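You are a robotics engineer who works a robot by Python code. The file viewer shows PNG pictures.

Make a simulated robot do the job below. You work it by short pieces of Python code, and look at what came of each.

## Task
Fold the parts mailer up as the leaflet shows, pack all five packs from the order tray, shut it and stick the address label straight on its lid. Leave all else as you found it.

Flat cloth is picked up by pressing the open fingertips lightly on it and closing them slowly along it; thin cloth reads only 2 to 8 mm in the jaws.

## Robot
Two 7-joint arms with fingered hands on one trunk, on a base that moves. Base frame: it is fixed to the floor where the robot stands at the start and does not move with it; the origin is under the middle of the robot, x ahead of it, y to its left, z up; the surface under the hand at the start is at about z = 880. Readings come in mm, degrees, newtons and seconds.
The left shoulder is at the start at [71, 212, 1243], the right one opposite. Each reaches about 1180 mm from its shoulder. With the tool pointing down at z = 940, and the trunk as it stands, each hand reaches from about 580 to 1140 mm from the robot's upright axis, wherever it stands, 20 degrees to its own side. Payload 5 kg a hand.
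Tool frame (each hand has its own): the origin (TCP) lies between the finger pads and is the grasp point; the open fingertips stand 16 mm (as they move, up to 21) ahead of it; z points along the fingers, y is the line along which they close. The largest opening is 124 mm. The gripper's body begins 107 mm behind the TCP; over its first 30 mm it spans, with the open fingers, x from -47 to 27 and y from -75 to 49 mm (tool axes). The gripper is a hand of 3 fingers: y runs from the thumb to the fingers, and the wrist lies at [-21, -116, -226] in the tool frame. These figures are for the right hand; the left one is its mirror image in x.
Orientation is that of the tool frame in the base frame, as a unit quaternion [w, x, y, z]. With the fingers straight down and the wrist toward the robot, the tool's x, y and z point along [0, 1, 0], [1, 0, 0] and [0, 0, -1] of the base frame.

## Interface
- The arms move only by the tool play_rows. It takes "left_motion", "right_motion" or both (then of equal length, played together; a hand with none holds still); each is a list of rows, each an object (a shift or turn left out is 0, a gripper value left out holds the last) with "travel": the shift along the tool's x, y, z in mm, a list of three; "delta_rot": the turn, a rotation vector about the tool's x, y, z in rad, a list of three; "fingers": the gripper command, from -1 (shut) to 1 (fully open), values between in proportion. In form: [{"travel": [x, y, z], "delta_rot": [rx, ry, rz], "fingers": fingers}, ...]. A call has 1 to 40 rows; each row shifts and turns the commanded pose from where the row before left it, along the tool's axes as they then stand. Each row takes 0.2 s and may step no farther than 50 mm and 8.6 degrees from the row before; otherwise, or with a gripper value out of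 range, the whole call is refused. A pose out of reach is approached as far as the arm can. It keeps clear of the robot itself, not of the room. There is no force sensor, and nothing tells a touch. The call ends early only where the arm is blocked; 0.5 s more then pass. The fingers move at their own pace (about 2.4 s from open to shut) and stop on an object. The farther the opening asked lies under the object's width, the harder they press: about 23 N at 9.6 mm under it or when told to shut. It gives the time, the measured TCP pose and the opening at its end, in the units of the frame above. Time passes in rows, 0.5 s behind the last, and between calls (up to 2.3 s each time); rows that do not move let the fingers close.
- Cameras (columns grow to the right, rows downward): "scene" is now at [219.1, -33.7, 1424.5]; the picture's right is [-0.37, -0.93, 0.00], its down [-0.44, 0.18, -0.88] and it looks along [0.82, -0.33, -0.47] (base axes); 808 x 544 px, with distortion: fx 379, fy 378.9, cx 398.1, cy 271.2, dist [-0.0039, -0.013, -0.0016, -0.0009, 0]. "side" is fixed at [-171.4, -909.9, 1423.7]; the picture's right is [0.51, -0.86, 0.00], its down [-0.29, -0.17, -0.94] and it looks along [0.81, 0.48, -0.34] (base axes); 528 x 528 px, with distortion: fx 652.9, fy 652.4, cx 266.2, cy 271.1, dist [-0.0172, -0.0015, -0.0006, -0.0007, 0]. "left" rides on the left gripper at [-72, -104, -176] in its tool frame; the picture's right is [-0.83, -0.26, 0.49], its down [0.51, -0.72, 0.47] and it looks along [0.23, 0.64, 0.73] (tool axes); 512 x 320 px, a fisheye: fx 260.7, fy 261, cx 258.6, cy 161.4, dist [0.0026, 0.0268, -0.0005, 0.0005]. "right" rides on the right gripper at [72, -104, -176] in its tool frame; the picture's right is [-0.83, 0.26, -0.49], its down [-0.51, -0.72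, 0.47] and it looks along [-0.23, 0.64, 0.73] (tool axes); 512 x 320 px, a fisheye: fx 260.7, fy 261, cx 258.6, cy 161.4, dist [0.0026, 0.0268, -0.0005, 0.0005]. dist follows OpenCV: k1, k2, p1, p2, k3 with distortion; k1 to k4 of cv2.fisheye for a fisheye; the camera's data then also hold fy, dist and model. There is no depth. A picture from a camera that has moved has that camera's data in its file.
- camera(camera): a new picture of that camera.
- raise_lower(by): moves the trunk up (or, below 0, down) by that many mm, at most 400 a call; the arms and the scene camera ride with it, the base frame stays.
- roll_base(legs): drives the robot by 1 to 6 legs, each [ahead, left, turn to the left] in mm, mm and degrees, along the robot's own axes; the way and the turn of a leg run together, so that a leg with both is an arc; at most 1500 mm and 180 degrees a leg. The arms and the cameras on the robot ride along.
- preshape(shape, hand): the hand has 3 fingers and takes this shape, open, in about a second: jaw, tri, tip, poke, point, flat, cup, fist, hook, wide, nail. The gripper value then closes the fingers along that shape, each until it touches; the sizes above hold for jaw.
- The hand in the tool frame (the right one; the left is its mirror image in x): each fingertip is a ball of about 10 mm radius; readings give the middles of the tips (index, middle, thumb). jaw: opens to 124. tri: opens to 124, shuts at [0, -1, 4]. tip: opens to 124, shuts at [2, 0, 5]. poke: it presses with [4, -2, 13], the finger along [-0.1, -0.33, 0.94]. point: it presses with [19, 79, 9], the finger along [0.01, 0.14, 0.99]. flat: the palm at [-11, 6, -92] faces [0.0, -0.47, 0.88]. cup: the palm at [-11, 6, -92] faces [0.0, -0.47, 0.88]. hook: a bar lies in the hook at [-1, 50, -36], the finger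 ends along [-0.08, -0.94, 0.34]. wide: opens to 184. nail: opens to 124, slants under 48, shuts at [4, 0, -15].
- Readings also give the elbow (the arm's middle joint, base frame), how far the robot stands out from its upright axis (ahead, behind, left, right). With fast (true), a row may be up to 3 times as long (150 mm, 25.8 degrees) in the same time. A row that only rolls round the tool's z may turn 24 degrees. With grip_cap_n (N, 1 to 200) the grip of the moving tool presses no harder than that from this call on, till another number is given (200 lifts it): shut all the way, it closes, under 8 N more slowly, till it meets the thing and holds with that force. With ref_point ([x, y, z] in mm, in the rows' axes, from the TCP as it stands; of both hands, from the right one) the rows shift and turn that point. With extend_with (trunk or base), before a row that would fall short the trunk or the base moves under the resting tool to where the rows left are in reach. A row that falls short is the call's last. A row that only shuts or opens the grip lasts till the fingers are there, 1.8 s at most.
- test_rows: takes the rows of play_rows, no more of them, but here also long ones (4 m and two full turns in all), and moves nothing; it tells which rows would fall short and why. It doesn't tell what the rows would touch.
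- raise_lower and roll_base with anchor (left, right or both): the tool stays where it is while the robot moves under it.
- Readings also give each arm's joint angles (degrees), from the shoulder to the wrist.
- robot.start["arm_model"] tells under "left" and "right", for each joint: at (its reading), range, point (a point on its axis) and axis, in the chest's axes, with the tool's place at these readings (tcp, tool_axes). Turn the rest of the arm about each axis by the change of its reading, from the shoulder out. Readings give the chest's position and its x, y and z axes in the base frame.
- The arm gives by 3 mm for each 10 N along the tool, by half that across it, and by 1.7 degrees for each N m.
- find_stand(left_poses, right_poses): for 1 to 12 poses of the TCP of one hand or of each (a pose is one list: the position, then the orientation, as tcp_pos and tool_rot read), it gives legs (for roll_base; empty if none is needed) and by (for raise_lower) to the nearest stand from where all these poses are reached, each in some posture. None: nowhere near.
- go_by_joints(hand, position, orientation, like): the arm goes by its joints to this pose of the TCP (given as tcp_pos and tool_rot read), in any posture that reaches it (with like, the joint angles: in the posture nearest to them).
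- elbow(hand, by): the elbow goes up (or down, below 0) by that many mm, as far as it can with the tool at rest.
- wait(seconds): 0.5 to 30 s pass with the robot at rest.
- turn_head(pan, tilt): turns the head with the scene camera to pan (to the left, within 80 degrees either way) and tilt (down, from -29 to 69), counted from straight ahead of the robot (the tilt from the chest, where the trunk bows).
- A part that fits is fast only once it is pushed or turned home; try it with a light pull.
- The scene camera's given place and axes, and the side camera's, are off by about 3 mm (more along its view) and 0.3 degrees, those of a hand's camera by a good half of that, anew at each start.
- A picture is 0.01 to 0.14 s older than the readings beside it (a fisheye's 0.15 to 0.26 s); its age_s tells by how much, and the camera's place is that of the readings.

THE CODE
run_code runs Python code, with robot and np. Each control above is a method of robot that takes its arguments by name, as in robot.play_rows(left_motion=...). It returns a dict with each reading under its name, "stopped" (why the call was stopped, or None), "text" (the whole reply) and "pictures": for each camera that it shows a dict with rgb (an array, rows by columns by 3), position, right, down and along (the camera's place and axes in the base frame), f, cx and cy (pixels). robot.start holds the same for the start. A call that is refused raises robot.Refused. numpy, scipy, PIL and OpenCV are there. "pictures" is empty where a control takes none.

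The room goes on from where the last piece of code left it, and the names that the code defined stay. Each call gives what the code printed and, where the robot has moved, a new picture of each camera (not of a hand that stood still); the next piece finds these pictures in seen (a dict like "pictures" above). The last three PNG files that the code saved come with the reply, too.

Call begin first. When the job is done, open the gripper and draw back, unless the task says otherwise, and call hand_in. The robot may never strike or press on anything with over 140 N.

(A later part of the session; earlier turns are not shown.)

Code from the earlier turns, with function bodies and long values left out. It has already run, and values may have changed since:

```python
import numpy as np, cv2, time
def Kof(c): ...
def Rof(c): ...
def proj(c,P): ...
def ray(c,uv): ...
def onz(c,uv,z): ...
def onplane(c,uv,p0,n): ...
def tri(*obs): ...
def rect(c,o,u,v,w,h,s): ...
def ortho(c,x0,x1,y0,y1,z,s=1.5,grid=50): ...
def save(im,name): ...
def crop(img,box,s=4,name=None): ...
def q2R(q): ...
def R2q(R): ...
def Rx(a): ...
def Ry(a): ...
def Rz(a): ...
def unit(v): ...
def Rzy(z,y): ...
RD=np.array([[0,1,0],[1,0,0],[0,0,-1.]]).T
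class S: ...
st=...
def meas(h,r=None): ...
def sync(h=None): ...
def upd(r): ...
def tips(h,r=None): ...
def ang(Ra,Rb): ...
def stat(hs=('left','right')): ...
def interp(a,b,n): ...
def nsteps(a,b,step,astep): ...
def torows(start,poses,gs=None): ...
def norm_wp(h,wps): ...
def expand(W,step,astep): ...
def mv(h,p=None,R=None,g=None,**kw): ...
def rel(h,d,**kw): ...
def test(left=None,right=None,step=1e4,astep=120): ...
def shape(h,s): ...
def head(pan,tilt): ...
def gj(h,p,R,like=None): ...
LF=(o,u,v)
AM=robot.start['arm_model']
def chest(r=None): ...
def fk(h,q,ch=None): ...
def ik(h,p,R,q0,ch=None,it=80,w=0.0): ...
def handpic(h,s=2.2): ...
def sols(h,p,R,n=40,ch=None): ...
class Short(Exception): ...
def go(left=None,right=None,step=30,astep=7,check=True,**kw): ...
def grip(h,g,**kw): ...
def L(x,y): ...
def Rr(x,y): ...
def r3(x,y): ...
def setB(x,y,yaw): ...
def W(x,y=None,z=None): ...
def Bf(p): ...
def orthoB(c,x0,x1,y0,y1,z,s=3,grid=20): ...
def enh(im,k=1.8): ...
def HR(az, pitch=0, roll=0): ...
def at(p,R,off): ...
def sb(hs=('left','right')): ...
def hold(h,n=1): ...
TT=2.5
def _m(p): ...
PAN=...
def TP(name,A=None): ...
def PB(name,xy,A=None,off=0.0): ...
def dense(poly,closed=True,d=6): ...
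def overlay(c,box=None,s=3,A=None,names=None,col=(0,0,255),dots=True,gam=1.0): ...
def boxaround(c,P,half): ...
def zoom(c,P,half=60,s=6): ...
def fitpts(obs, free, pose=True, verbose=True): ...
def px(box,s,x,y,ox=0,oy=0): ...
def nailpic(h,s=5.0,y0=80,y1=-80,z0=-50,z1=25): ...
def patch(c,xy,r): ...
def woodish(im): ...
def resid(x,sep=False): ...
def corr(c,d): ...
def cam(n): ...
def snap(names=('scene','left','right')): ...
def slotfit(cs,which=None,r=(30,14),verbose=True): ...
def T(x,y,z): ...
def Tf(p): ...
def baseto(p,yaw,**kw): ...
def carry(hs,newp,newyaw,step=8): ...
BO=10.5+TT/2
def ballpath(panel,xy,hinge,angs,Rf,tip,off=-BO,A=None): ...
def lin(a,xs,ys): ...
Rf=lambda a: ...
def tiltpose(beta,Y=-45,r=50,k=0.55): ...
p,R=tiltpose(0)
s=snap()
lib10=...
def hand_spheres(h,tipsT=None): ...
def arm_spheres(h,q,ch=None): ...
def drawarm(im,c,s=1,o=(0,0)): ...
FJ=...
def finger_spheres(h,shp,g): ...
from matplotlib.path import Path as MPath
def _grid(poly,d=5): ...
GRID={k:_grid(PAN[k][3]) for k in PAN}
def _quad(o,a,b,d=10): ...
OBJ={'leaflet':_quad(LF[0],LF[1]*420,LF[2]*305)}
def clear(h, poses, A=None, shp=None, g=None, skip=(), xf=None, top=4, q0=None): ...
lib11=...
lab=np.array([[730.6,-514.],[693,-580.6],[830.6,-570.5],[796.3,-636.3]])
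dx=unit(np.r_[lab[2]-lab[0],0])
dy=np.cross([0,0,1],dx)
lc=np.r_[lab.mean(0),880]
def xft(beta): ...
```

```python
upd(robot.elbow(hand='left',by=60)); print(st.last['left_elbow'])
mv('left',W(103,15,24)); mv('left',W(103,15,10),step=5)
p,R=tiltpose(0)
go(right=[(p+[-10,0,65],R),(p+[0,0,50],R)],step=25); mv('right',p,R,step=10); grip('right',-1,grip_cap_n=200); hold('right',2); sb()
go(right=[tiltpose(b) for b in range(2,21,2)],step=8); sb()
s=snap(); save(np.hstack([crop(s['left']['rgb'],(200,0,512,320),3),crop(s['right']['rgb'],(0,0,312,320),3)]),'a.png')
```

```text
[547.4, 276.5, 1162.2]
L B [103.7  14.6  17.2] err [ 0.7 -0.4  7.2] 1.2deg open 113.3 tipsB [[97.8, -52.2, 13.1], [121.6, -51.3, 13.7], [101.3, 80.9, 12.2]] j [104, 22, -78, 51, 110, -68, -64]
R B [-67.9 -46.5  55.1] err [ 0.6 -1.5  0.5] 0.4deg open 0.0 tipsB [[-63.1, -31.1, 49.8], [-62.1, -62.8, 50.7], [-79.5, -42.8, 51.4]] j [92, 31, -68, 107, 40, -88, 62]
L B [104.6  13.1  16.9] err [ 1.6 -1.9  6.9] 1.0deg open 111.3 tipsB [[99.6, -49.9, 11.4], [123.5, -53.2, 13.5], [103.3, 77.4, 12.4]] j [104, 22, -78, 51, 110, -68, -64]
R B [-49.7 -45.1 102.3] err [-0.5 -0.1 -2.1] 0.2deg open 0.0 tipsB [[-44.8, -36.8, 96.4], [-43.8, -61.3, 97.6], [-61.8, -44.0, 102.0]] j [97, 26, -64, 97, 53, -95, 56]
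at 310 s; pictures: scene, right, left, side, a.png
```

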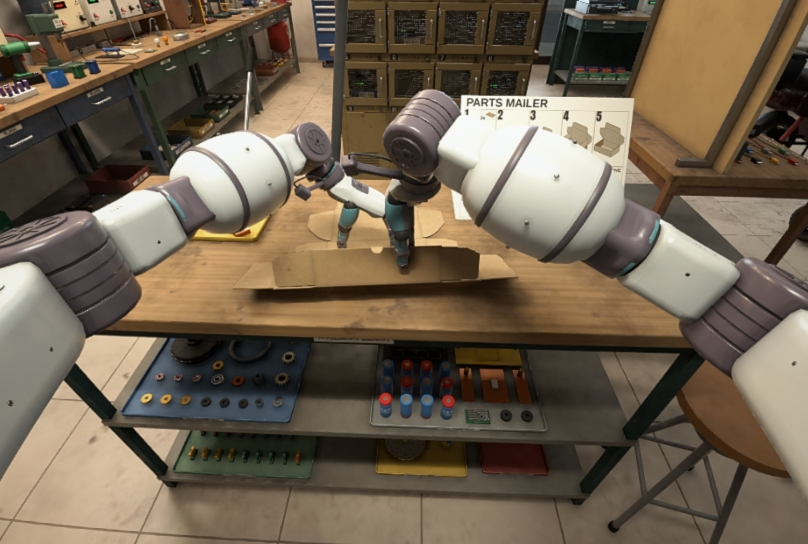

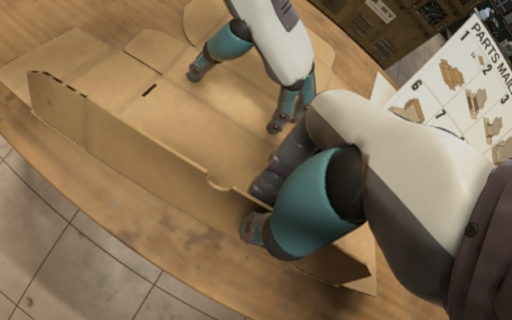

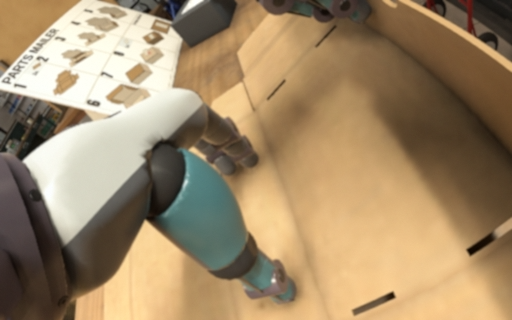

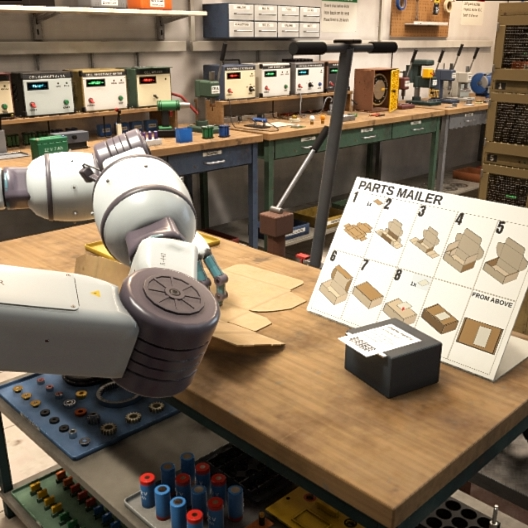

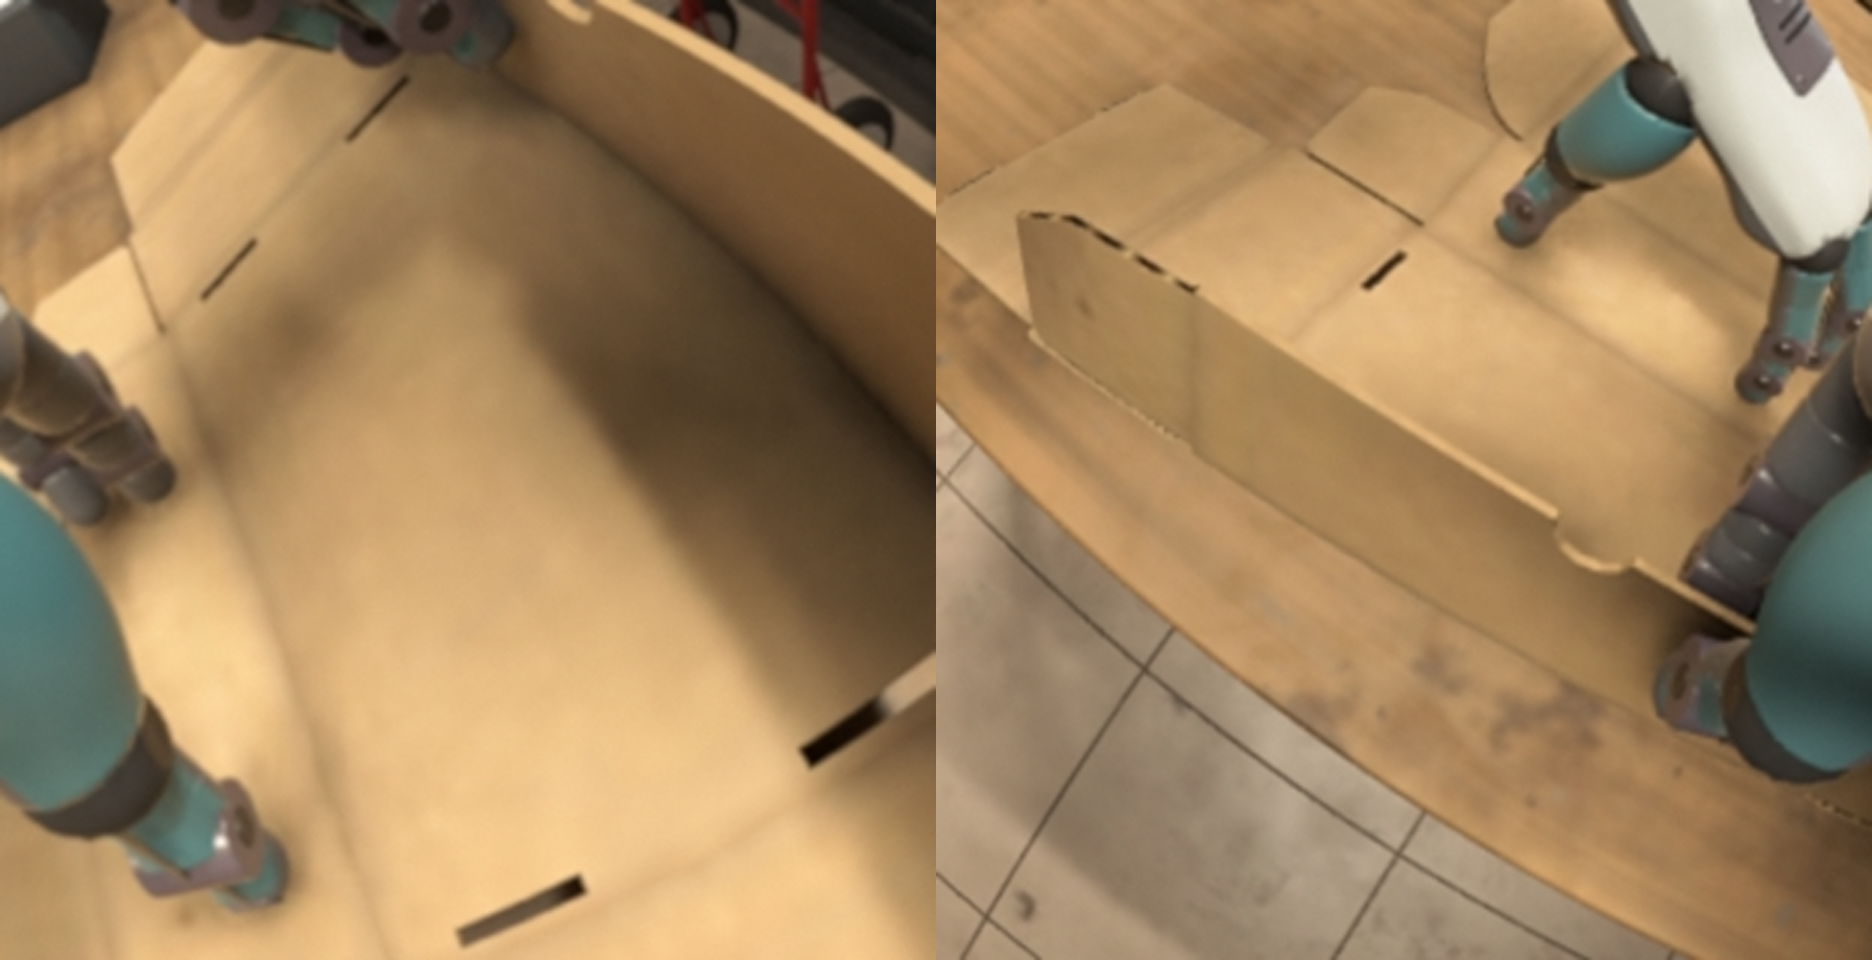

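```python
go(right=[tiltpose(b) for b in range(22,41,2)],step=8); sb()
upd(robot.wait(seconds=25)); s1=snap()
go(right=[tiltpose(b) for b in range(38,29,-2)],step=8)
go(left=[(W(105,15,40),),(W(125,60,130),),(W(60,330,200),HR(-60))],step=20)
go(right=[tiltpose(b) for b in range(28,-1,-2)],step=8); sb()
st.A['back']=28
s=snap(('scene','left','right','side')); save(np.hstack([overlay(s['left'],(200,0,512,320),3),overlay(s['right'],(0,0,312,320),3)]),'a.png')
```

```text
L B [104.5  13.1  17.2] err [ 1.5 -1.9  7.2] 1.0deg open 112.2 tipsB [[99.2, -51.0, 12.7], [123.0, -51.9, 14.4], [102.9, 80.1, 11.9]] j [104, 22, -78, 51, 110, -68, -64]
R B [-12.6 -44.2 144.5] err [ 0.7  0.8 -1.6] 0.3deg open 0.0 tipsB [[-10.0, -37.3, 137.4], [-7.8, -60.4, 138.8], [-24.0, -44.6, 145.6]] j [103, 20, -63, 80, 63, -101, 48]
L B [ 58.7 328.6 203.8] err [-1.3 -1.4  3.8] 0.3deg open 113.1 tipsB [[84.6, 267.1, 198.0], [104.7, 279.7, 198.9], [25.2, 387.3, 200.8]] j [114, 54, -76, 73, 108, -71, -40]
R B [-67.9 -43.3  53.6] err [ 0.5  1.7 -1. ] 0.3deg open 0.0 tipsB [[-62.4, -36.2, 48.6], [-60.4, -59.8, 47.4], [-78.6, -44.0, 51.1]] j [91, 31, -68, 106, 40, -88, 62]
at 348 s; pictures: scene, right, left, side, a.png
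```

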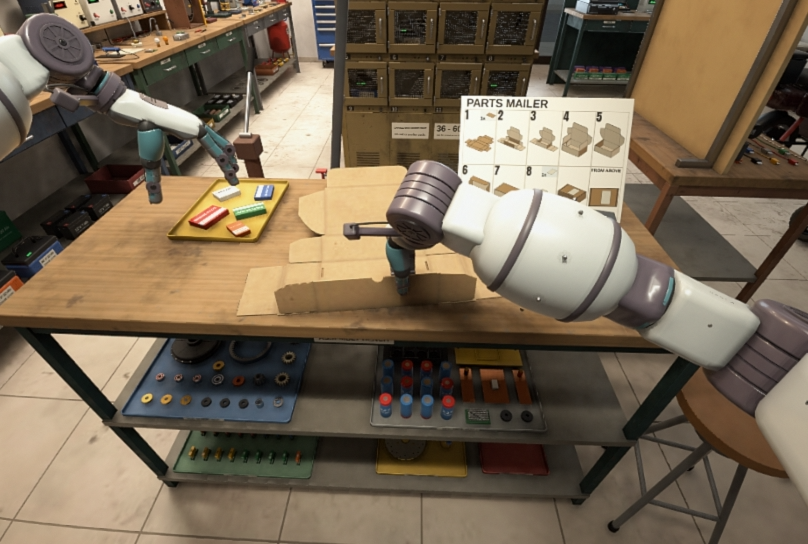

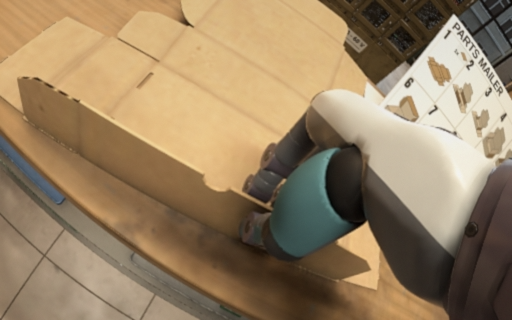

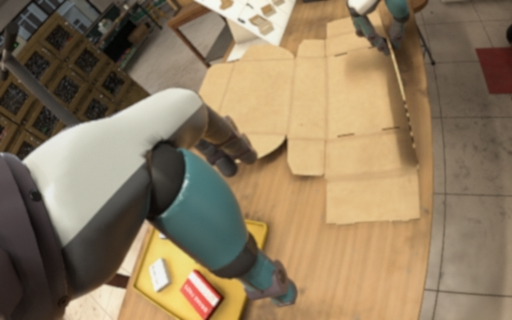

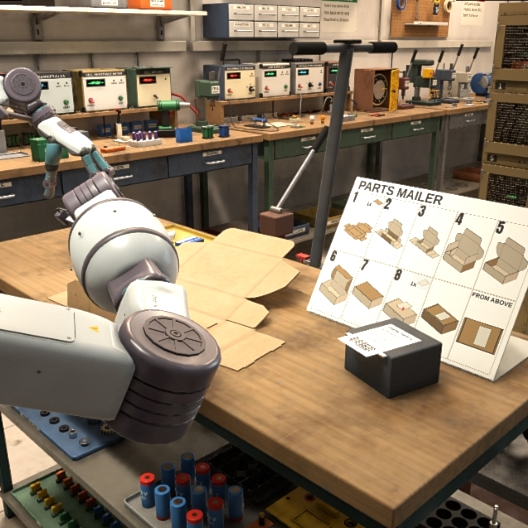

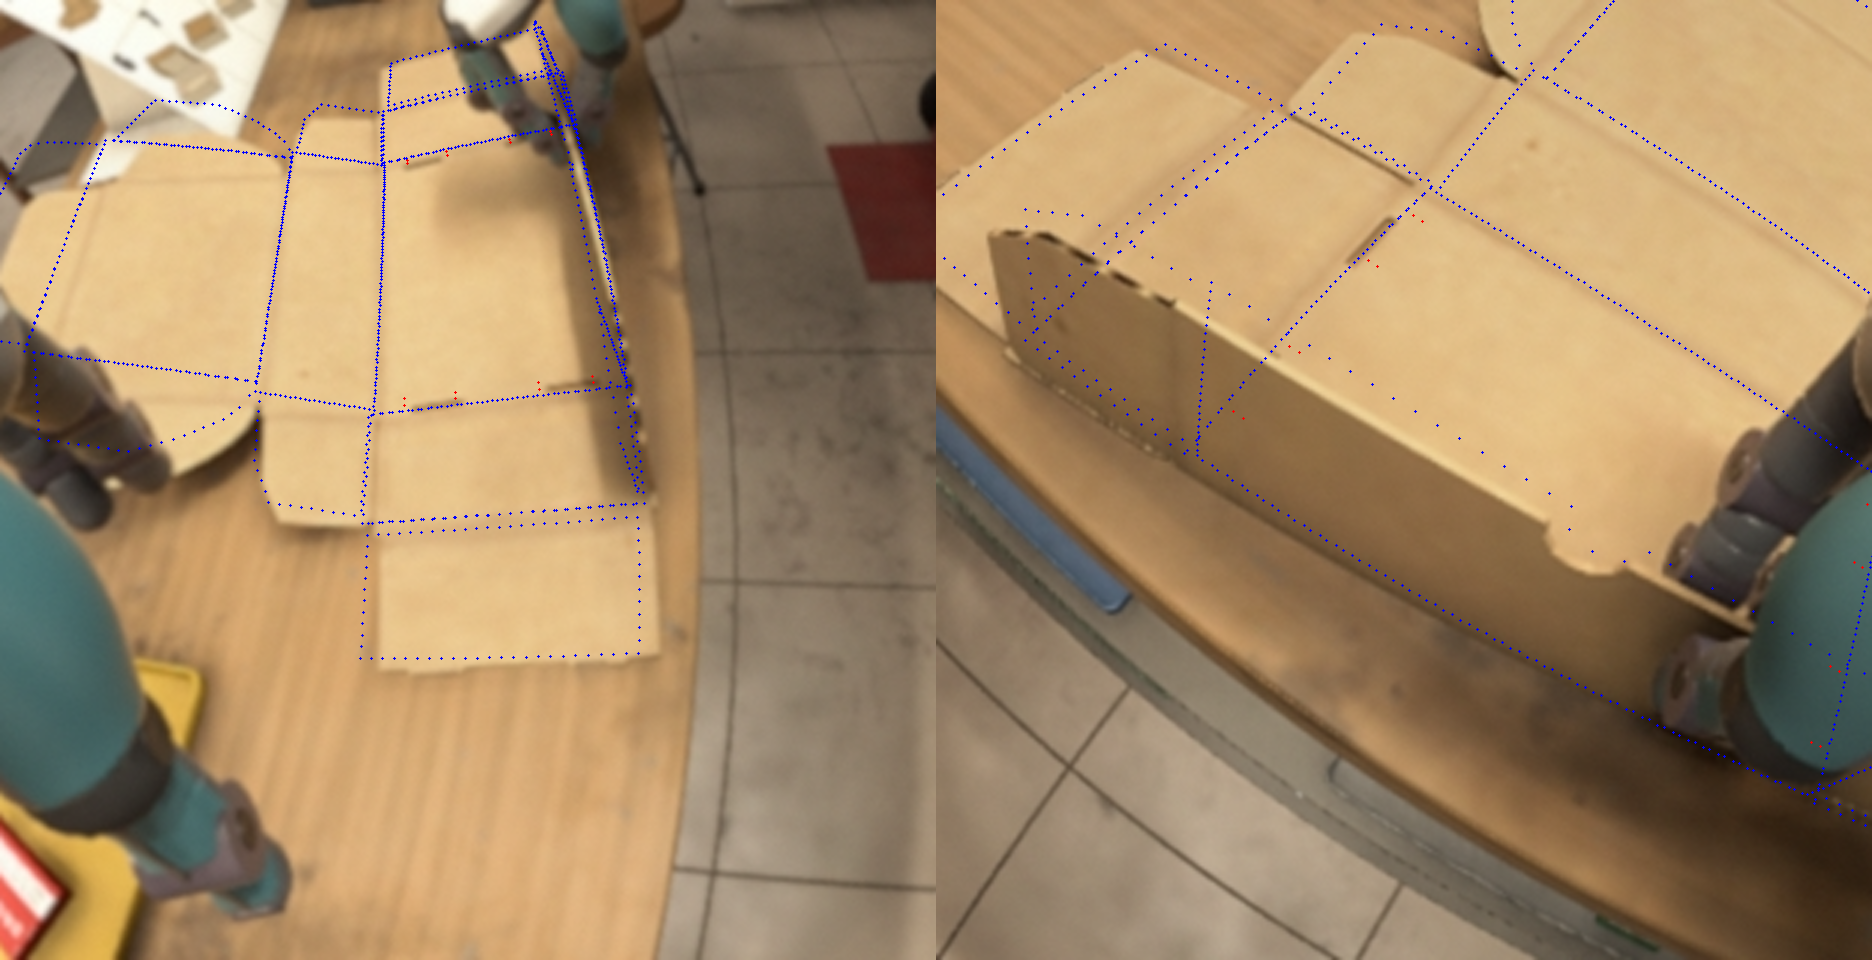

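```python
lib12 = r'''
from scipy.optimize import minimize
def _edges(k):
    poly=np.array(PAN[k][3],float); P_=[];D=[];H=[]
    for i in range(len(poly)):
        a,b=poly[i],poly[(i+1)%len(poly)]; L_=np.linalg.norm(b-a); n=max(1,int(L_/5)); hn=None
        for kk in PAN:
            par,h,ax,pl=PAN[kk]
            if par is None or (kk!=k and par!=k): continue
            j=0 if ax[1]!=0 else 1
            if abs(a[j]-h[j])<0.01 and abs(b[j]-h[j])<0.01: hn=kk if (kk==k) else 'child'
        if hn=='child': continue
        for u in range(n): P_.append(a+(b-a)*(u+.5)/n); D.append((b-a)/L_); H.append(hn is not None)
    return np.array(P_).reshape(-1,2),np.array(D).reshape(-1,2),np.array(H,bool)
EDG={k:_edges(k) for k in PAN}
def robot_spheres():
    S_=[]
    for h in ('left','right'):
        p,R=meas(h); S_+=arm_spheres(h,st.last[h+'_joint angles'])+[(p+R@c,r,t) for c,r,t in finger_spheres(h,st.shape[h] if (st.shape[h],0) in FJ or st.shape[h]=='tip' else 'jaw',st.g[h])]
    return np.array([s[0] for s in S_]),np.array([s[1] for s in S_])
def _inpoly(poly,q):
    poly=np.array(poly,float); x,y=q[:,0],q[:,1]; ins=np.zeros(len(q),bool)
    for i in range(len(poly)):
        (x0,y0),(x1,y1)=poly[i],poly[(i+1)%len(poly)]
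        if y0!=y1: ins^=((y0>y)!=(y1>y))&(x<(x1-x0)*(y-y0)/(y1-y0)+x0)
    return ins
def visible(c,PBk,k,sph,margin=4):
    o=Bf(c['position']); v=np.ones(len(PBk),bool)
    for kk in PAN:
        if kk==k: continue
        R,t=TP(kk); ol=(o-t)@R-[0,0,TT/2]; pl=(PBk-t)@R-[0,0,TT/2]
        cr=(ol[2]*pl[:,2]<0)&(np.abs(pl[:,2])>2); f=ol[2]/(ol[2]-pl[:,2]+1e-9); q=ol+(pl-ol)*f[:,None]
        v&=~(cr&_inpoly(PAN[kk][3],q[:,:2]))
    Pw=W(PBk); d=Pw-c['position']; L_=np.linalg.norm(d,axis=1); d/=L_[:,None]; C,r=sph; Cc=C-c['position']; keep=np.linalg.norm(Cc,axis=1)>r+25; Cc,r=Cc[keep],r[keep]
    tt=np.clip(d@Cc.T,0,L_[:,None]); dist=np.sqrt(np.maximum((Cc**2).sum(1)[None]-2*tt*(d@Cc.T)+tt**2,0)); v&=(dist>r+margin).all(1)
    uv=proj(c,Pw); h,w=c['rgb'].shape[:2]; return v&(uv[:,0]>3)&(uv[:,1]>3)&(uv[:,0]<w-4)&(uv[:,1]<h-4)&(d@Rof(c)[2]>0.1)
def grads(c,sg):
    g=np.log(cv2.GaussianBlur(c['rgb'].astype(np.float32),(0,0),sg)+12); g=np.stack([g.mean(2),2*(g[...,0]-g[...,2])],-1)
    return cv2.Sobel(g,-1,1,0)/8*sg,cv2.Sobel(g,-1,0,1)/8*sg
def subtree(k): return [k]+[x for kk in PAN if PAN[kk][0]==k for x in subtree(kk)]
class Fit:
    def __init__(s,cs): s.cs=list(cs); s.G={}; s.sph=st.sph
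    def vis(s):
        s.V={}
        for k in PAN:
            P_,D,H=EDG[k]
            if not len(P_): continue
            ok=~H|(abs(st.A.get(k,0))>30); Pk=PB(k,P_)
            for i,c in enumerate(s.cs): s.V[i,k]=visible(c,Pk,k,s.sph)&ok
    def score(s,sg,names):
        tot=0;n=0; Tk={k:TP(k) for k in names}
        for i,c in enumerate(s.cs):
            if (i,sg) not in s.G: s.G[i,sg]=grads(c,sg)
            A_=[];B_=[]
            for k in names:
                if (i,k) not in s.V: continue
                P_,D,H=EDG[k]; m=s.V[i,k]; R,t=Tk[k]; a=np.c_[P_[m],np.full(m.sum(),TT/2)]@R.T+t; A_.append(a); B_.append(a+D[m]@R[:,:2].T)
            if not A_: continue
            A_=np.concatenate(A_);B_=np.concatenate(B_)
            if not len(A_): continue
            uv=proj(c,W(np.r_[A_,B_])); u=uv[:len(A_)]; d=uv[len(A_):]-u; L_=np.linalg.norm(d,axis=1)+1e-9; d/=L_[:,None]
            gx,gy=s.G[i,sg]; mx=u[None,:,0].astype(np.float32);my=u[None,:,1].astype(np.float32)
            ax=cv2.remap(gx,mx,my,cv2.INTER_LINEAR)[0]; ay=cv2.remap(gy,mx,my,cv2.INTER_LINEAR)[0]
            gn=np.linalg.norm(ax*d[:,1:]-ay*d[:,:1],axis=1); gt=np.linalg.norm(ax*d[:,:1]+ay*d[:,1:],axis=1); w=np.minimum(L_,1.2)
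            tot+=(np.tanh(np.maximum(gn-gt,0)/0.06)*w).sum(); n+=w.sum()
        return tot/max(n,1e-6),n
    def scan(s,k,rng,step=1.5,sg=1.5,names=None):
        a0=st.A[k]; names=names or subtree(k); best=[]
        for j,a in enumerate(np.arange(a0-rng,a0+rng+.01,step)):
            st.A[k]=a
            if j%6==0: s.vis()
            best.append((s.score(sg,names)[0],a))
        st.A[k]=float(max(best)[1]); return max(best)
    def pose(s,names,rng=10,yr=3):
        s.vis(); x0=(st.Bp[0],st.Bp[1],st.Byaw); best=[]
        for dx in np.arange(-rng,rng+.1,3.3):
            for dy in np.arange(-rng,rng+.1,3.3):
                for da in np.arange(-yr,yr+.1,1): setB(x0[0]+dx,x0[1]+dy,x0[2]+da); best.append((s.score(2.0,names)[0],dx,dy,da))
        b=max(best); setB(x0[0]+b[1],x0[1]+b[2],x0[2]+b[3])
    def refine(s,free,pose=True,sg=1.2,names=None):
        s.vis(); names=names or list(PAN); p0=np.array([st.Bp[0],st.Bp[1],st.Byaw]); a0=np.array([st.A[k] for k in free]); npz=3 if pose else 0
        def setx(x):
            if pose: setB(*(p0+x[:3]*[1,1,.35]))
            for k,v in zip(free,a0+x[npz:]): st.A[k]=float(v)
        x=np.zeros(npz+len(free))
        def f(x): setx(x); return s.score(sg,names)[0]
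        fb=f(x)
        for stp in (2,1,0.5):
            for it in range(4):
                imp=False
                for j in range(len(x)):
                    for sgn in (1,-1):
                        y=x.copy(); y[j]+=sgn*stp; fy=f(y)
                        if fy>fb: x,fb,imp=y,fy,True; break
                if not imp: break
        setx(x); print('B',st.Bp[:2],round(st.Byaw,2),'T',Tf(st.Bp)[:2],{k:(round(st.A[k],1),round(s.score(sg,[k])[0],2)) for k in free},'score %.2f'%fb)
def snap(names=('scene','left','right')):
    out={n:cam(n) for n in names}; st.sph=robot_spheres(); return out
def ov(c,box=None,s=3,col=(0,0,255),gam=1.0):
    h,w=c['rgb'].shape[:2]; box=box or (0,0,w,h); im=crop(c['rgb'],box,s).copy()
    if gam!=1: im=(255*(im/255.)**gam).astype(np.uint8)
    for k in PAN:
        Pk=PB(k,dense(PAN[k][3],d=5)); Pk=Pk[visible(c,Pk,k,st.sph,-3)]
        for u in (proj(c,W(Pk))-np.array(box[:2])+0.5)*s-0.5: cv2.circle(im,(int(round(u[0])),int(round(u[1]))),1,col,-1)
    return im
def show(s,name='a.png',sc=2.2,gam=0.85):
    b=boxaround(s['scene'],W(20,0,70),(110,107)); ims=[ov(s['left'],(200,0,512,320),2,gam=gam),ov(s['scene'],b,3,gam=gam)[:640],ov(s['right'],(0,0,312,320),2,gam=gam)]
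    save(np.hstack(ims),name)
'''
open('lib12.py','w').write(lib12); exec(lib12)
st.sph=robot_spheres(); t0=time.time()
st.A.update(front=95,back=20,lid=-3); f=Fit([s['scene'],s['left'],s['right']])
f.pose(['sL','iL','sR','iR','front']); f.scan('back',10,names=['eBL','eBR']); f.scan('lid',12); f.scan('front',10); f.refine(['front','back','lid']); print(time.time()-t0)
show(s)
```

```text
B [760.  -94.4] -6.66 T [123.1  32.5] {'front': (95.0, np.float64(0.84)), 'back': (23.5, 0.0), 'lid': (-6.0, 0.0)} score 0.74
2.75614070892334
at 348 s; pictures: a.png
```

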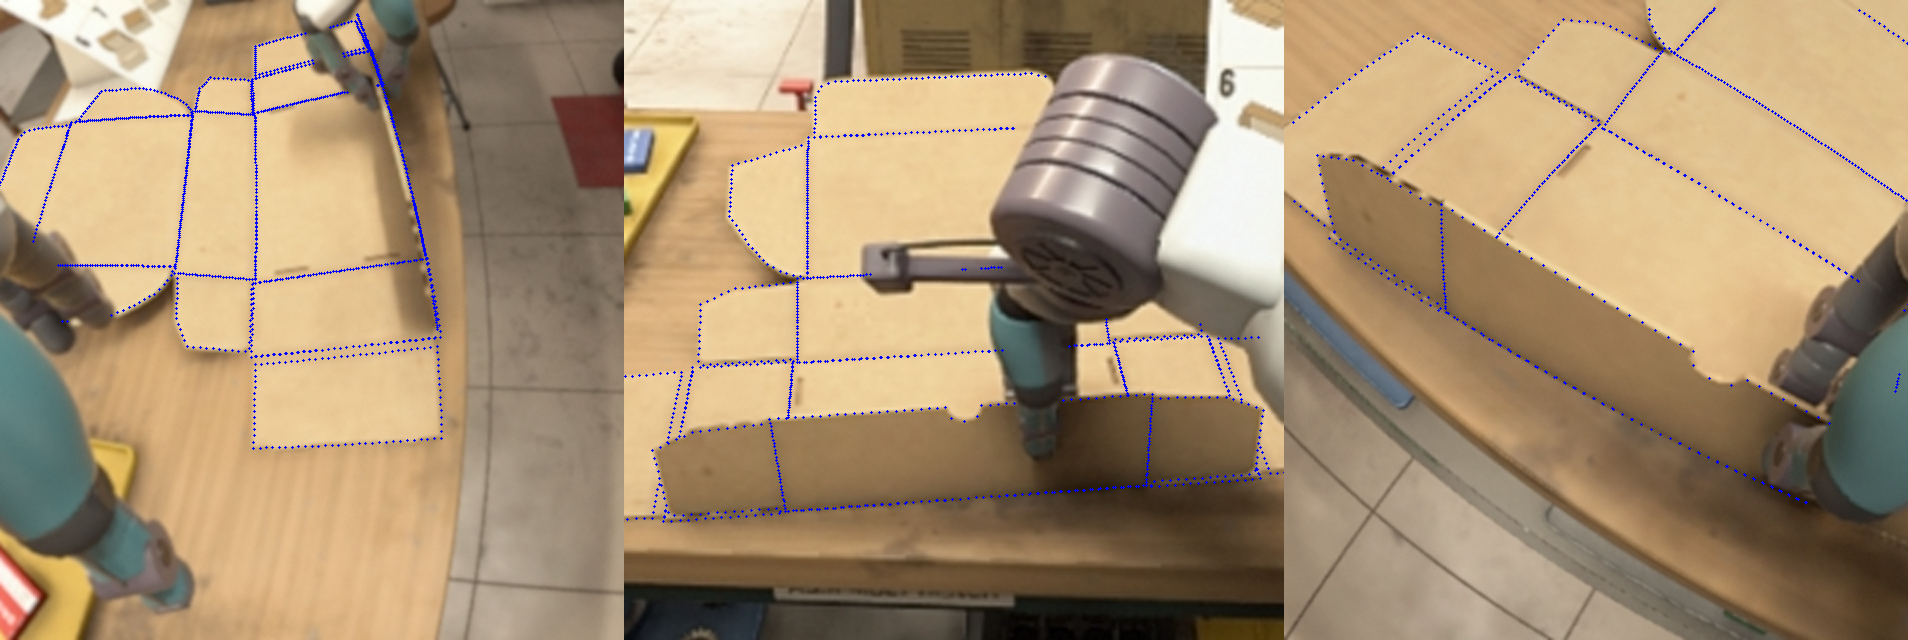

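```python
PTL=np.array([-18.4,77.5,0.0])
from scipy.spatial import cKDTree
def evalpose(h,p,R,A,shp,g,q0,ch,tipskip=('indextip',),trees=None):
    q,e,_=ik(h,p,R,q0,ch,it=30)
    S_=arm_spheres(h,q,ch)[len(hand_spheres(h)):]+[(p+R@c,r,t) for c,r,t in hand_spheres(h)+finger_spheres(h,shp,g) if t not in tipskip]
    C=np.array([a[0] for a in S_]); r=np.array([a[1] for a in S_]); d=trees.query(C)[0]-r-TT/2; t=Tf(C); dt=np.hypot(np.maximum(-t[:,0],0),np.maximum(t[:,2],0))-r-np.where(r>25,25,0)
    rg=np.array(AM[h]['range']); j=np.argmin(d)
    return e,d[j],S_[j][2],dt.min(),min((q-rg[:,0]).min(),(rg[:,1]-q).min()),q
cp,cR=chest()
for fw in (0,130):
  ch=(cp+Rz(-13)@[fw,0,0],cR); print('forward',fw)
  for th,xy in [(23,(230,156)),(35,(215,140)),(50,(180,115)),(62,(140,95)),(75,(136,80)),(95,(136,60)),(115,(136,60))]:
    A={'back':th}; tree=cKDTree(W(np.concatenate([PB(k,GRID[k],A) for k in PAN]))); tip=W(PB('back',xy,A,-BO)); res=[]
    for az in (-75,-90,-105,-120):
        for pt in (15,30,42):
            for ro in (0,-20,-40):
                R=HR(az,pt,ro); e,d,t,dt,m,q=evalpose('left',at(tip,R,PTL),R,A,'point',1,[100,25,-65,60,100,-60,-60],ch,trees=tree)
                if e<2: res.append((round(min(d,dt,10)+min(m,20)*0.1,1),az,pt,ro,round(d),t,round(dt),round(m)))
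    res.sort(reverse=True); print(th,res[:3])
```

```text
forward 0
23 []
35 [(np.float64(-7.0), -75, 15, 0, -9, 'index1', 69, 25), (np.float64(-7.4), -75, 30, 0, -9, 'index1', 50, 14)]
50 [(np.float64(-7.5), -75, 42, 0, -10, 'index1', 21, 33), (np.float64(-8.1), -75, 42, -20, -10, 'index1', 5, 31), (np.float64(-8.1), -75, 30, 0, -10, 'index1', 52, 41)]
62 [(np.float64(-5.8), -75, 30, -40, -8, 'thumbtip', 12, 29), (np.float64(-8.4), -90, 30, 0, -10, 'index1', 30, 25), (np.float64(-8.6), -75, 42, 0, -11, 'thumb1', -1, 33)]
75 [(np.float64(-4.4), -90, 42, 0, -6, 'index0', 3, 23), (np.float64(-6.1), -75, 30, -40, -8, 'thumbtip', 16, 33), (np.float64(-7.4), -75, 15, -40, -8, 'thumbtip', 41, 7)]
95 [(np.float64(3.3), -105, 15, 0, 1, 'index1', 59, 21), (np.float64(2.0), -90, 15, -20, 0, 'thumb1', 59, 22), (np.float64(-2.7), -90, 15, 0, -5, 'thumb1', 59, 40)]
115 [(np.float64(6.4), -90, 15, -20, 4, 'thumb1', 57, 25), (np.float64(6.4), -105, 15, 0, 4, 'index1', 58, 25), (np.float64(6.0), -105, 30, 0, 4, 'index1', 39, 17)]
forward 130
23 [(np.float64(-4.7), -75, 15, 0, -7, 'index1', 48, 49), (np.float64(-4.9), -90, 15, 0, -7, 'index1', 48, 32), (np.float64(-5.5), -75, 30, 0, -8, 'index1', 29, 38)]
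35 [(np.float64(-6.8), -75, 30, 0, -9, 'index1', 50, 39), (np.float64(-7.0), -75, 15, 0, -9, 'index1', 69, 51), (np.float64(-7.7), -90, 15, 0, -10, 'index1', 69, 35)]
50 [(np.float64(-2.4), -90, 30, -40, -4, 'index1', 33, 20), (np.float64(-4.4), -105, 42, -20, -5, 'index0', 6, 6), (np.float64(-7.5), -75, 42, 0, -10, 'index1', 18, 29)]
62 [(np.float64(2.8), -105, 30, -40, 2, 'index1', 13, 4), (np.float64(1.3), -105, 30, -20, 0, 'index1', 26, 16), (np.float64(-0.2), -90, 15, -40, -2, 'thumbtip', 37, 16)]
75 [(np.float64(5.2), -105, 30, -40, 4, 'index1', 16, 9), (np.float64(4.5), -105, 15, -40, 4, 'index1', 41, 3), (np.float64(3.8), -105, 30, -20, 2, 'index1', 30, 19)]
95 [(np.float64(7.8), -105, 30, -40, 6, 'index1', 22, 14), (np.float64(7.3), -105, 15, -40, 7, 'index1', 47, 6), (np.float64(6.4), -90, 15, -40, 4, 'thumb1', 47, 23)]
115 [(np.float64(9.7), -90, 15, -40, 8, 'index1', 46, 25), (np.float64(9.5), -105, 30, -40, 8, 'index1', 20, 17), (np.float64(9.3), -105, 15, -40, 8, 'index1', 46, 9)]
at 348 s; pictures: none, as the robot has not moved
```

```python
grip('right',0.7); hold('right',2)
s=snap(); f=Fit(s.values()); f.refine(['front','back','lid'])
Rr_=HR(0,-3); FT=np.array([-4,62,4.5])
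wp=[(at(W(5,-45,35),Rr_,FT),Rr_),(at(W(5,35,35),Rr_,FT),Rr_),(at(W(8,35,18),Rr_,FT),Rr_)]
clear('right',wp,skip=('indextip','middletip'))
go(right=wp,step=15); mv('right',at(W(8,35,6),Rr_,FT),step=4); sb('right')
shape('left','nail'); grip('left',-0.3); print(st.last['left_fingertips'])
s=snap(); f=Fit(s.values()); f.refine(['front','back','lid']); show(s)
THL=np.array([-3,-32.5,-17])
def Rhook(th,az=-62,pt=32,k=0.8): return st.BR@Ry(-k*(th+st.A['lid']))@Rz(az)@Ry(-pt)@RD
b0=st.A['back']; R=Rhook(b0)
ap=[(at(W(PB('lid',(172,195),None,70)),R,THL),R),(at(W(PB('lid',(178,185),None,-14)),R,THL),R),(at(W(PB('lid',(192,141),None,-14)),R,THL),R)]
clear('left',interp(ap[0],ap[1],5)+interp(ap[1],ap[2],6),top=6)
angs=list(np.arange(b0,81,5)); wp=ballpath('lid',(192,141),'back',angs,Rhook,THL)
clear('left',wp,A=[{'back':a} for a in angs],skip=('thumbtip',),top=6); print(test(left=ap+wp))
```

```text
B [762.5 -95.9] -7.36 T [125.9  31.6] {'front': (97.5, np.float64(0.18)), 'back': (22.5, 0.0), 'lid': (-6.0, 0.0)} score 0.24
right clear: [('index1/base', 15, 2), ('thumbtip/table', 16, 2), ('index1/table', 17, 2), ('thumb0/front', 20, 2)]
R B [-53.8  40.3  19.1] err [-0.1  1.3  5.4] 1.7deg open 106.7 tipsB [[8.9, 49.4, 12.1], [8.6, 24.0, 13.6], [-118.2, 40.5, 16.9]] j [91, 21, -72, 100, 34, -87, 65]
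[[-3.5, 32.2, -15.9], [11.9, -4.1, -56.9], [-3.1, -31.6, -17.0]]
B [760.5 -94.4] -6.49 T [123.6  32.6] {'front': (95.0, np.float64(0.68)), 'back': (21.5, 0.0), 'lid': (-4.0, 0.0)} score 0.70
left clear: [('thumb1/table', -1, 4), ('thumbtip/wL', 2, 8), ('indextip/wL', 5, 7), ('indextip/lid', 5, 8), ('thumbtip/table', 6, 4), ('middle1/wL', 8, 9)]
left clear: [('indextip/lid', 1, 11), ('middle1/wL', 5, 11), ('thumb1/table', 5, 0), ('thumb1/wL', 6, 11), ('indextip/wL', 10, 11), ('thumb0/wL', 12, 11)]
every row is in reach
left fingertips at the last pose, as now bent (base frame): [[873.0, -15.0, 1030.0], [859.0, 41.0, 1030.0], [892.0, 32.0, 992.0]]
at 359 s; pictures: scene, right, left, side, a.png
```

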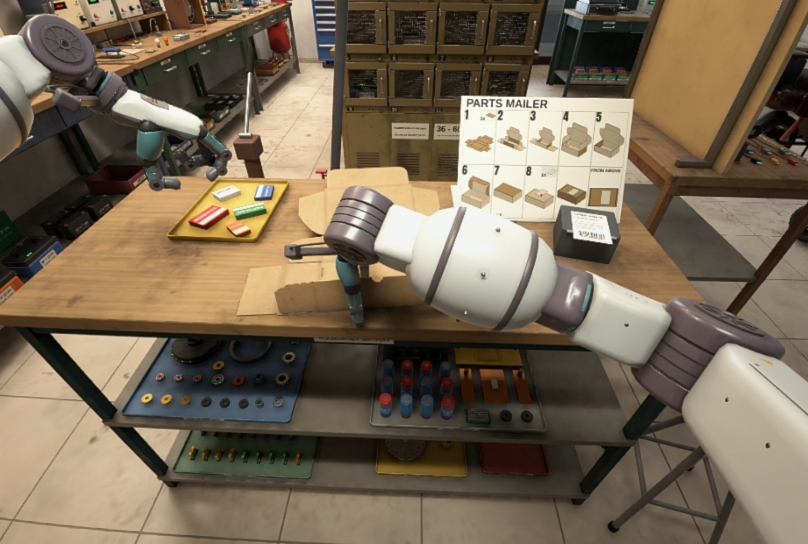

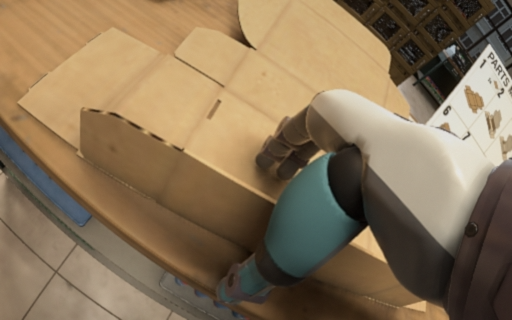

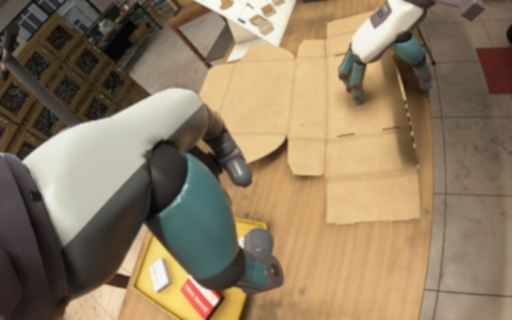

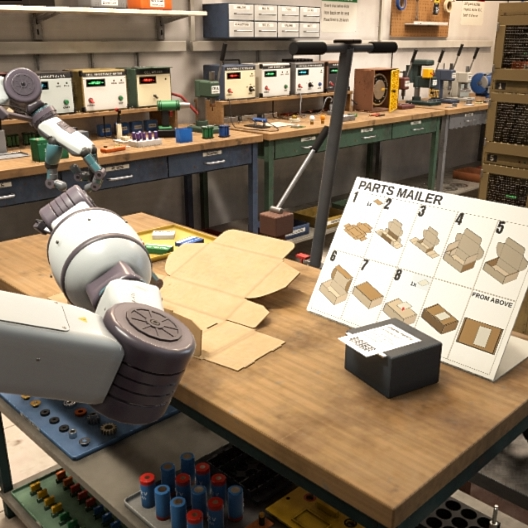

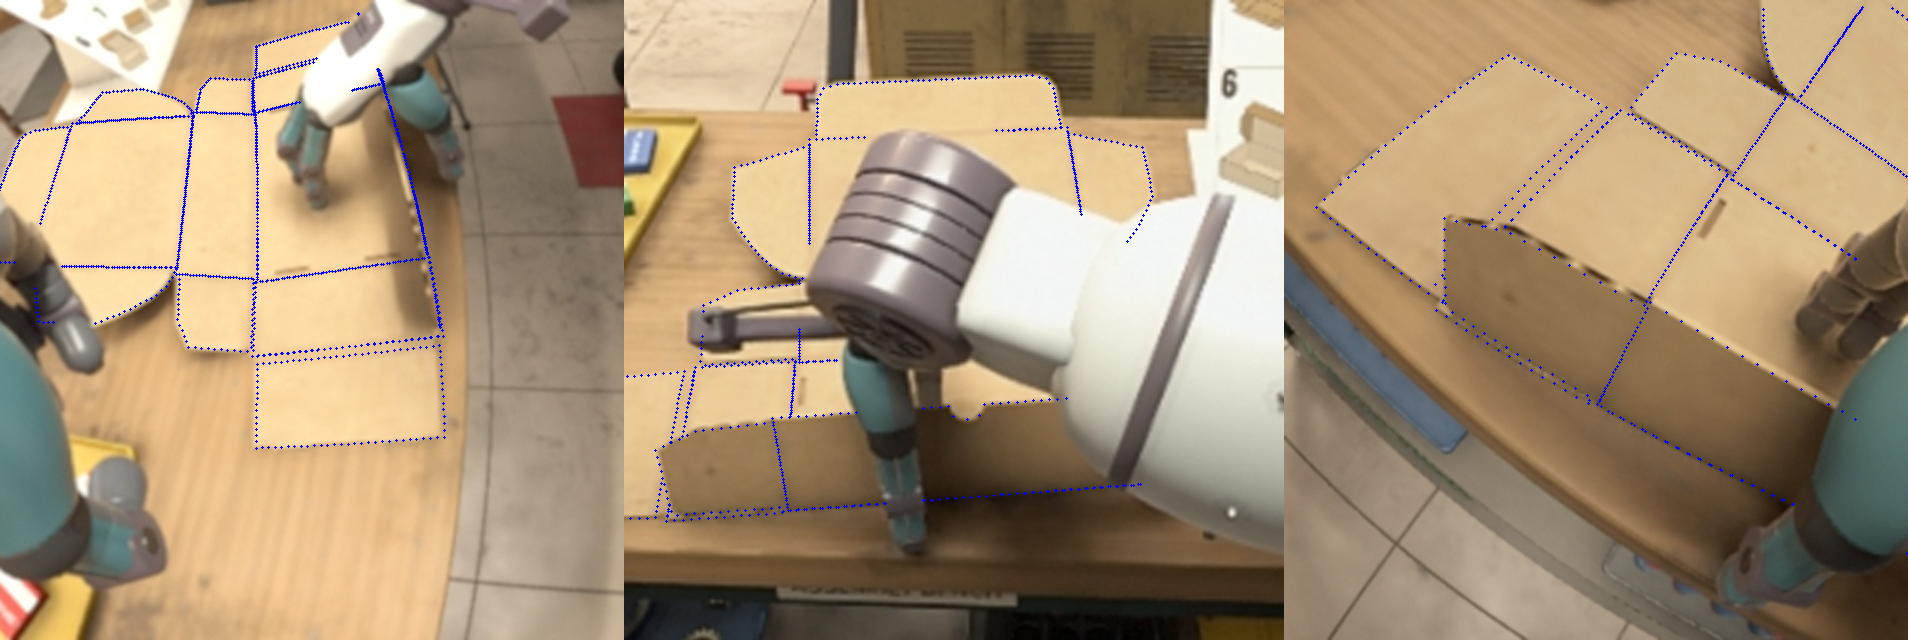

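```python
st.A.update(back=22.5,lid=-5)
def Rhook(th,az=-64,pt=34,k=0.85): return st.BR@Ry(-k*(th+st.A['lid']))@Rz(az)@Ry(-pt)@RD
b0=st.A['back']; R=Rhook(b0); HK=(203,146)
ap=[(at(W(PB('lid',(190,195),None,80)),R,THL),R),(at(W(PB('lid',(192,184),None,-13.5)),R,THL),R),(at(W(PB('lid',HK,None,-13.5)),R,THL),R)]
clear('left',interp(ap[0],ap[1],5)+interp(ap[1],ap[2],6),top=6)
go(left=ap[:1],step=25); go(left=ap[1:],step=10); sb('left')
go(left=ballpath('lid',HK,'back',np.arange(b0,63,4),Rhook,THL),step=8); sb()
st.A['back']=56
s=snap(); f=Fit(s.values()); f.scan('back',12,names=['eBL','eBR','back']); f.scan('lid',16,names=['lid','tuck','wR']); f.scan('wL',25); f.refine(['front','back','lid','wL']); show(s)
```

```text
left clear: [('thumbtip/wL', 2, 8), ('thumb1/table', 4, 4), ('indextip/wL', 8, 8), ('indextip/lid', 8, 8), ('thumb1/wL', 9, 10), ('middle1/wL', 10, 9)]
L B [215.2 115.   44.3] err [-0.8  0.4  3.1] 0.1deg open 43.2 tipsB [[212.4, 96.7, 73.8], [199.0, 151.8, 86.5], [197.9, 146.8, 35.6]] j [87, 32, -53, 51, 132, -44, -93]
L B [159.7 114.8 124.2] err [1.6 0.2 2.6] 0.5deg open 43.0 tipsB [[140.7, 96.5, 146.9], [122.4, 151.5, 149.9], [149.9, 145.9, 108.1]] j [70, 36, -34, 76, 134, -35, -124]
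R B [-51.1  39.6  20.1] err [-0.2  1.1  6.4] 1.5deg open 107.6 tipsB [[11.2, 47.6, 12.9], [10.5, 23.1, 14.1], [-115.4, 40.9, 18.1]] j [91, 22, -72, 100, 35, -87, 65]
B [760.5 -94.4] -6.66 T [123.6  32.6] {'front': (94.0, np.float64(0.66)), 'back': (57.5, np.float64(0.41)), 'lid': (2.0, 0.0), 'wL': (8.5, np.float64(0.88))} score 0.68
at 369 s; pictures: scene, left, side, a.png
```

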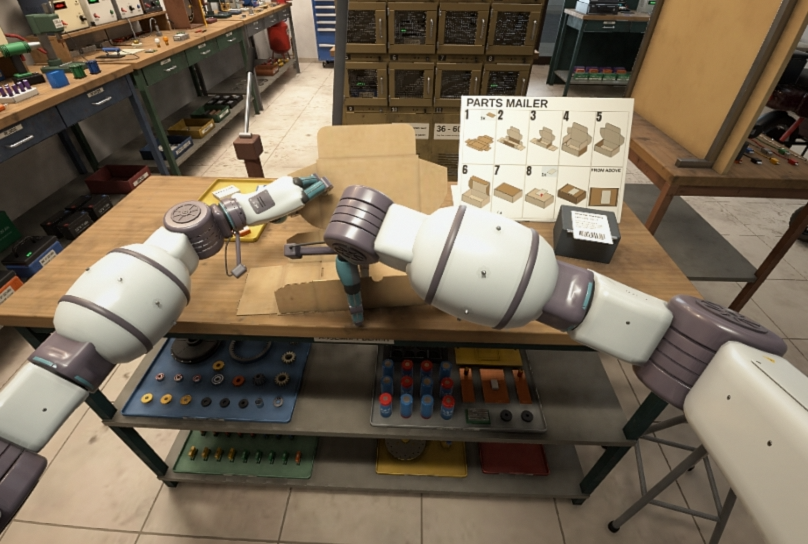

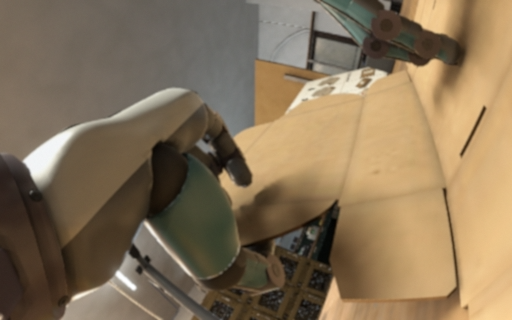

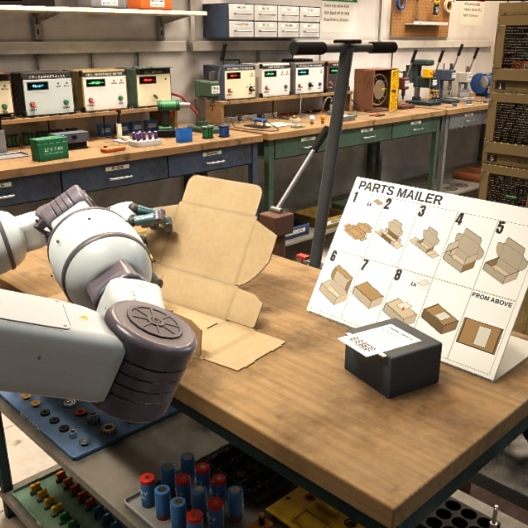

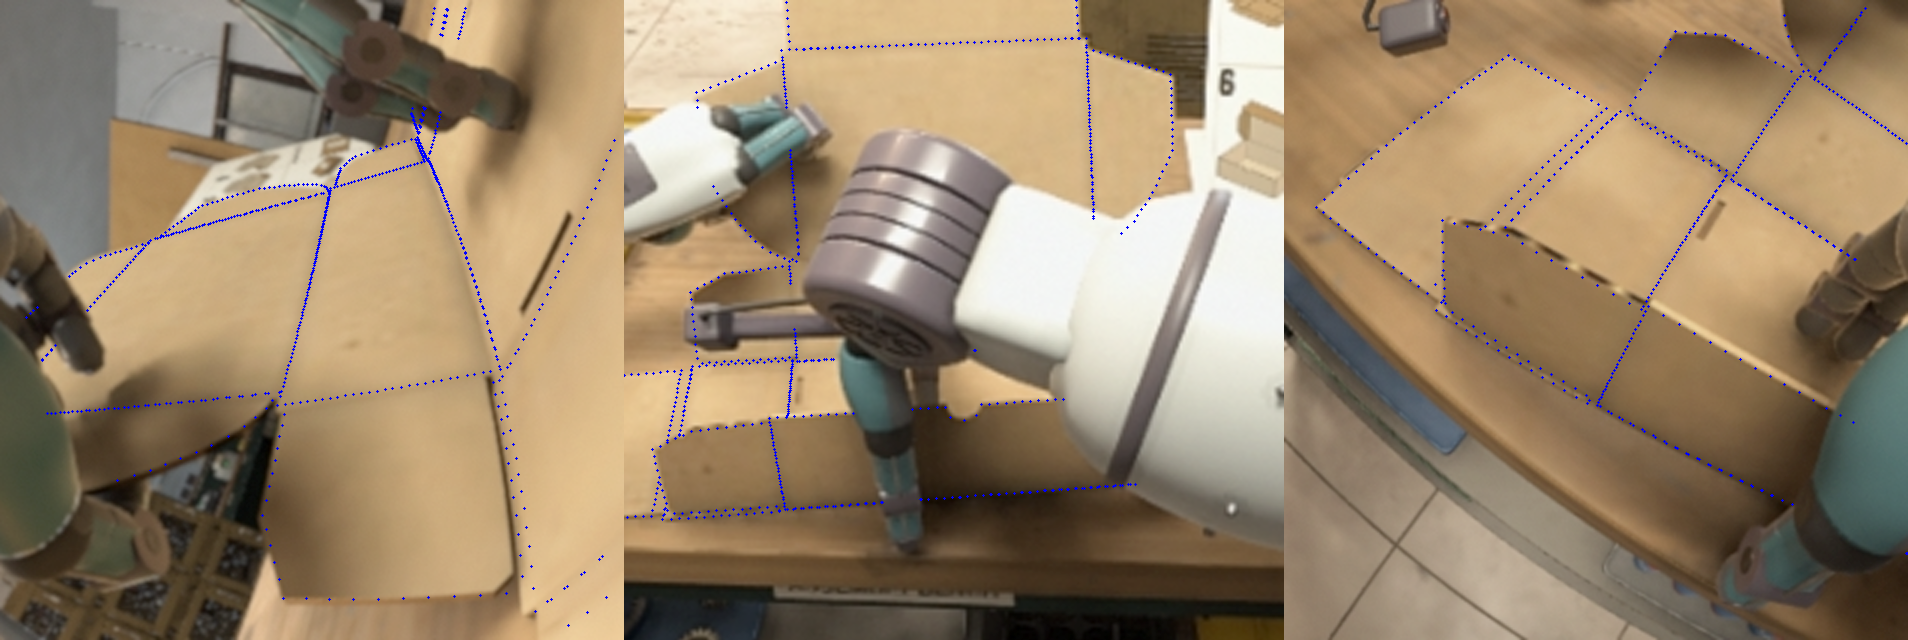

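```python
def nowclear():
    for h in ('left','right'):
        S_=arm_spheres(h,st.last[h+'_joint angles'])[len(hand_spheres(h))-12:]; C=np.array([a[0] for a in S_]); r=np.array([a[1] for a in S_]); t=Tf(C)
        d=np.hypot(np.maximum(-t[:,0],0),np.maximum(t[:,2],0))-r; j=np.argmin(d); o={k:int((cKDTree(OBJ[k]).query(C)[0]-r).min()) for k in OBJ}
        print(h,'table',int(d[j]),S_[j][2],o,'elbow',st.last[h+'_elbow'])
nowclear()
st.A.update(lid=-5,wL=0)
Rk=st.cmd['left'][1]
Rf2=lambda a: st.BR@Ry(-0.85*(62.5-5))@Rz(lin(a,[62,76],[-64,-76]))@Ry(-34)@RD
go(left=ballpath('lid',HK,'back',[66,70,74,76],Rf2,THL),step=8); nowclear()
upd(robot.wait(seconds=25))
go(left=ballpath('lid',HK,'back',[72,66,62],Rf2,THL)+ballpath('lid',HK,'back',[56,50,46],Rhook,THL),step=8); sb('left')
st.A.update(back=54,lid=0,wL=3)
s=snap(); f=Fit(s.values()); f.scan('back',12,names=['eBL','eBR','back']); f.scan('lid',16,names=['lid','tuck','wR']); f.scan('wL',25); f.refine(['front','back','lid','wL']); show(s)
```

```text
left table 53 cam {'leaflet': 419, 'disp': 573} elbow [419.3, 421.2, 971.8]
right table 73 thenar {'leaflet': 413, 'disp': 335} elbow [357.5, -413.6, 1055.7]
left table 87 cam {'leaflet': 434, 'disp': 578} elbow [430.3, 448.5, 1012.0]
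right table 73 thenar {'leaflet': 413, 'disp': 335} elbow [357.5, -413.6, 1055.7]
L B [187.3 114.3  94.9] err [-0.9 -0.2  0.9] 0.5deg open 43.6 tipsB [[174.4, 96.0, 121.5], [157.6, 151.0, 129.0], [174.4, 145.9, 81.0]] j [78, 36, -43, 67, 133, -36, -110]
B [762.5 -95.4] -6.66 T [125.8  32.1] {'front': (94.5, np.float64(0.7)), 'back': (49.0, np.float64(0.42)), 'lid': (-3.0, 0.0), 'wL': (-1.0, np.float64(0.7))} score 0.70
at 399 s; pictures: scene, left, side, a.png
```

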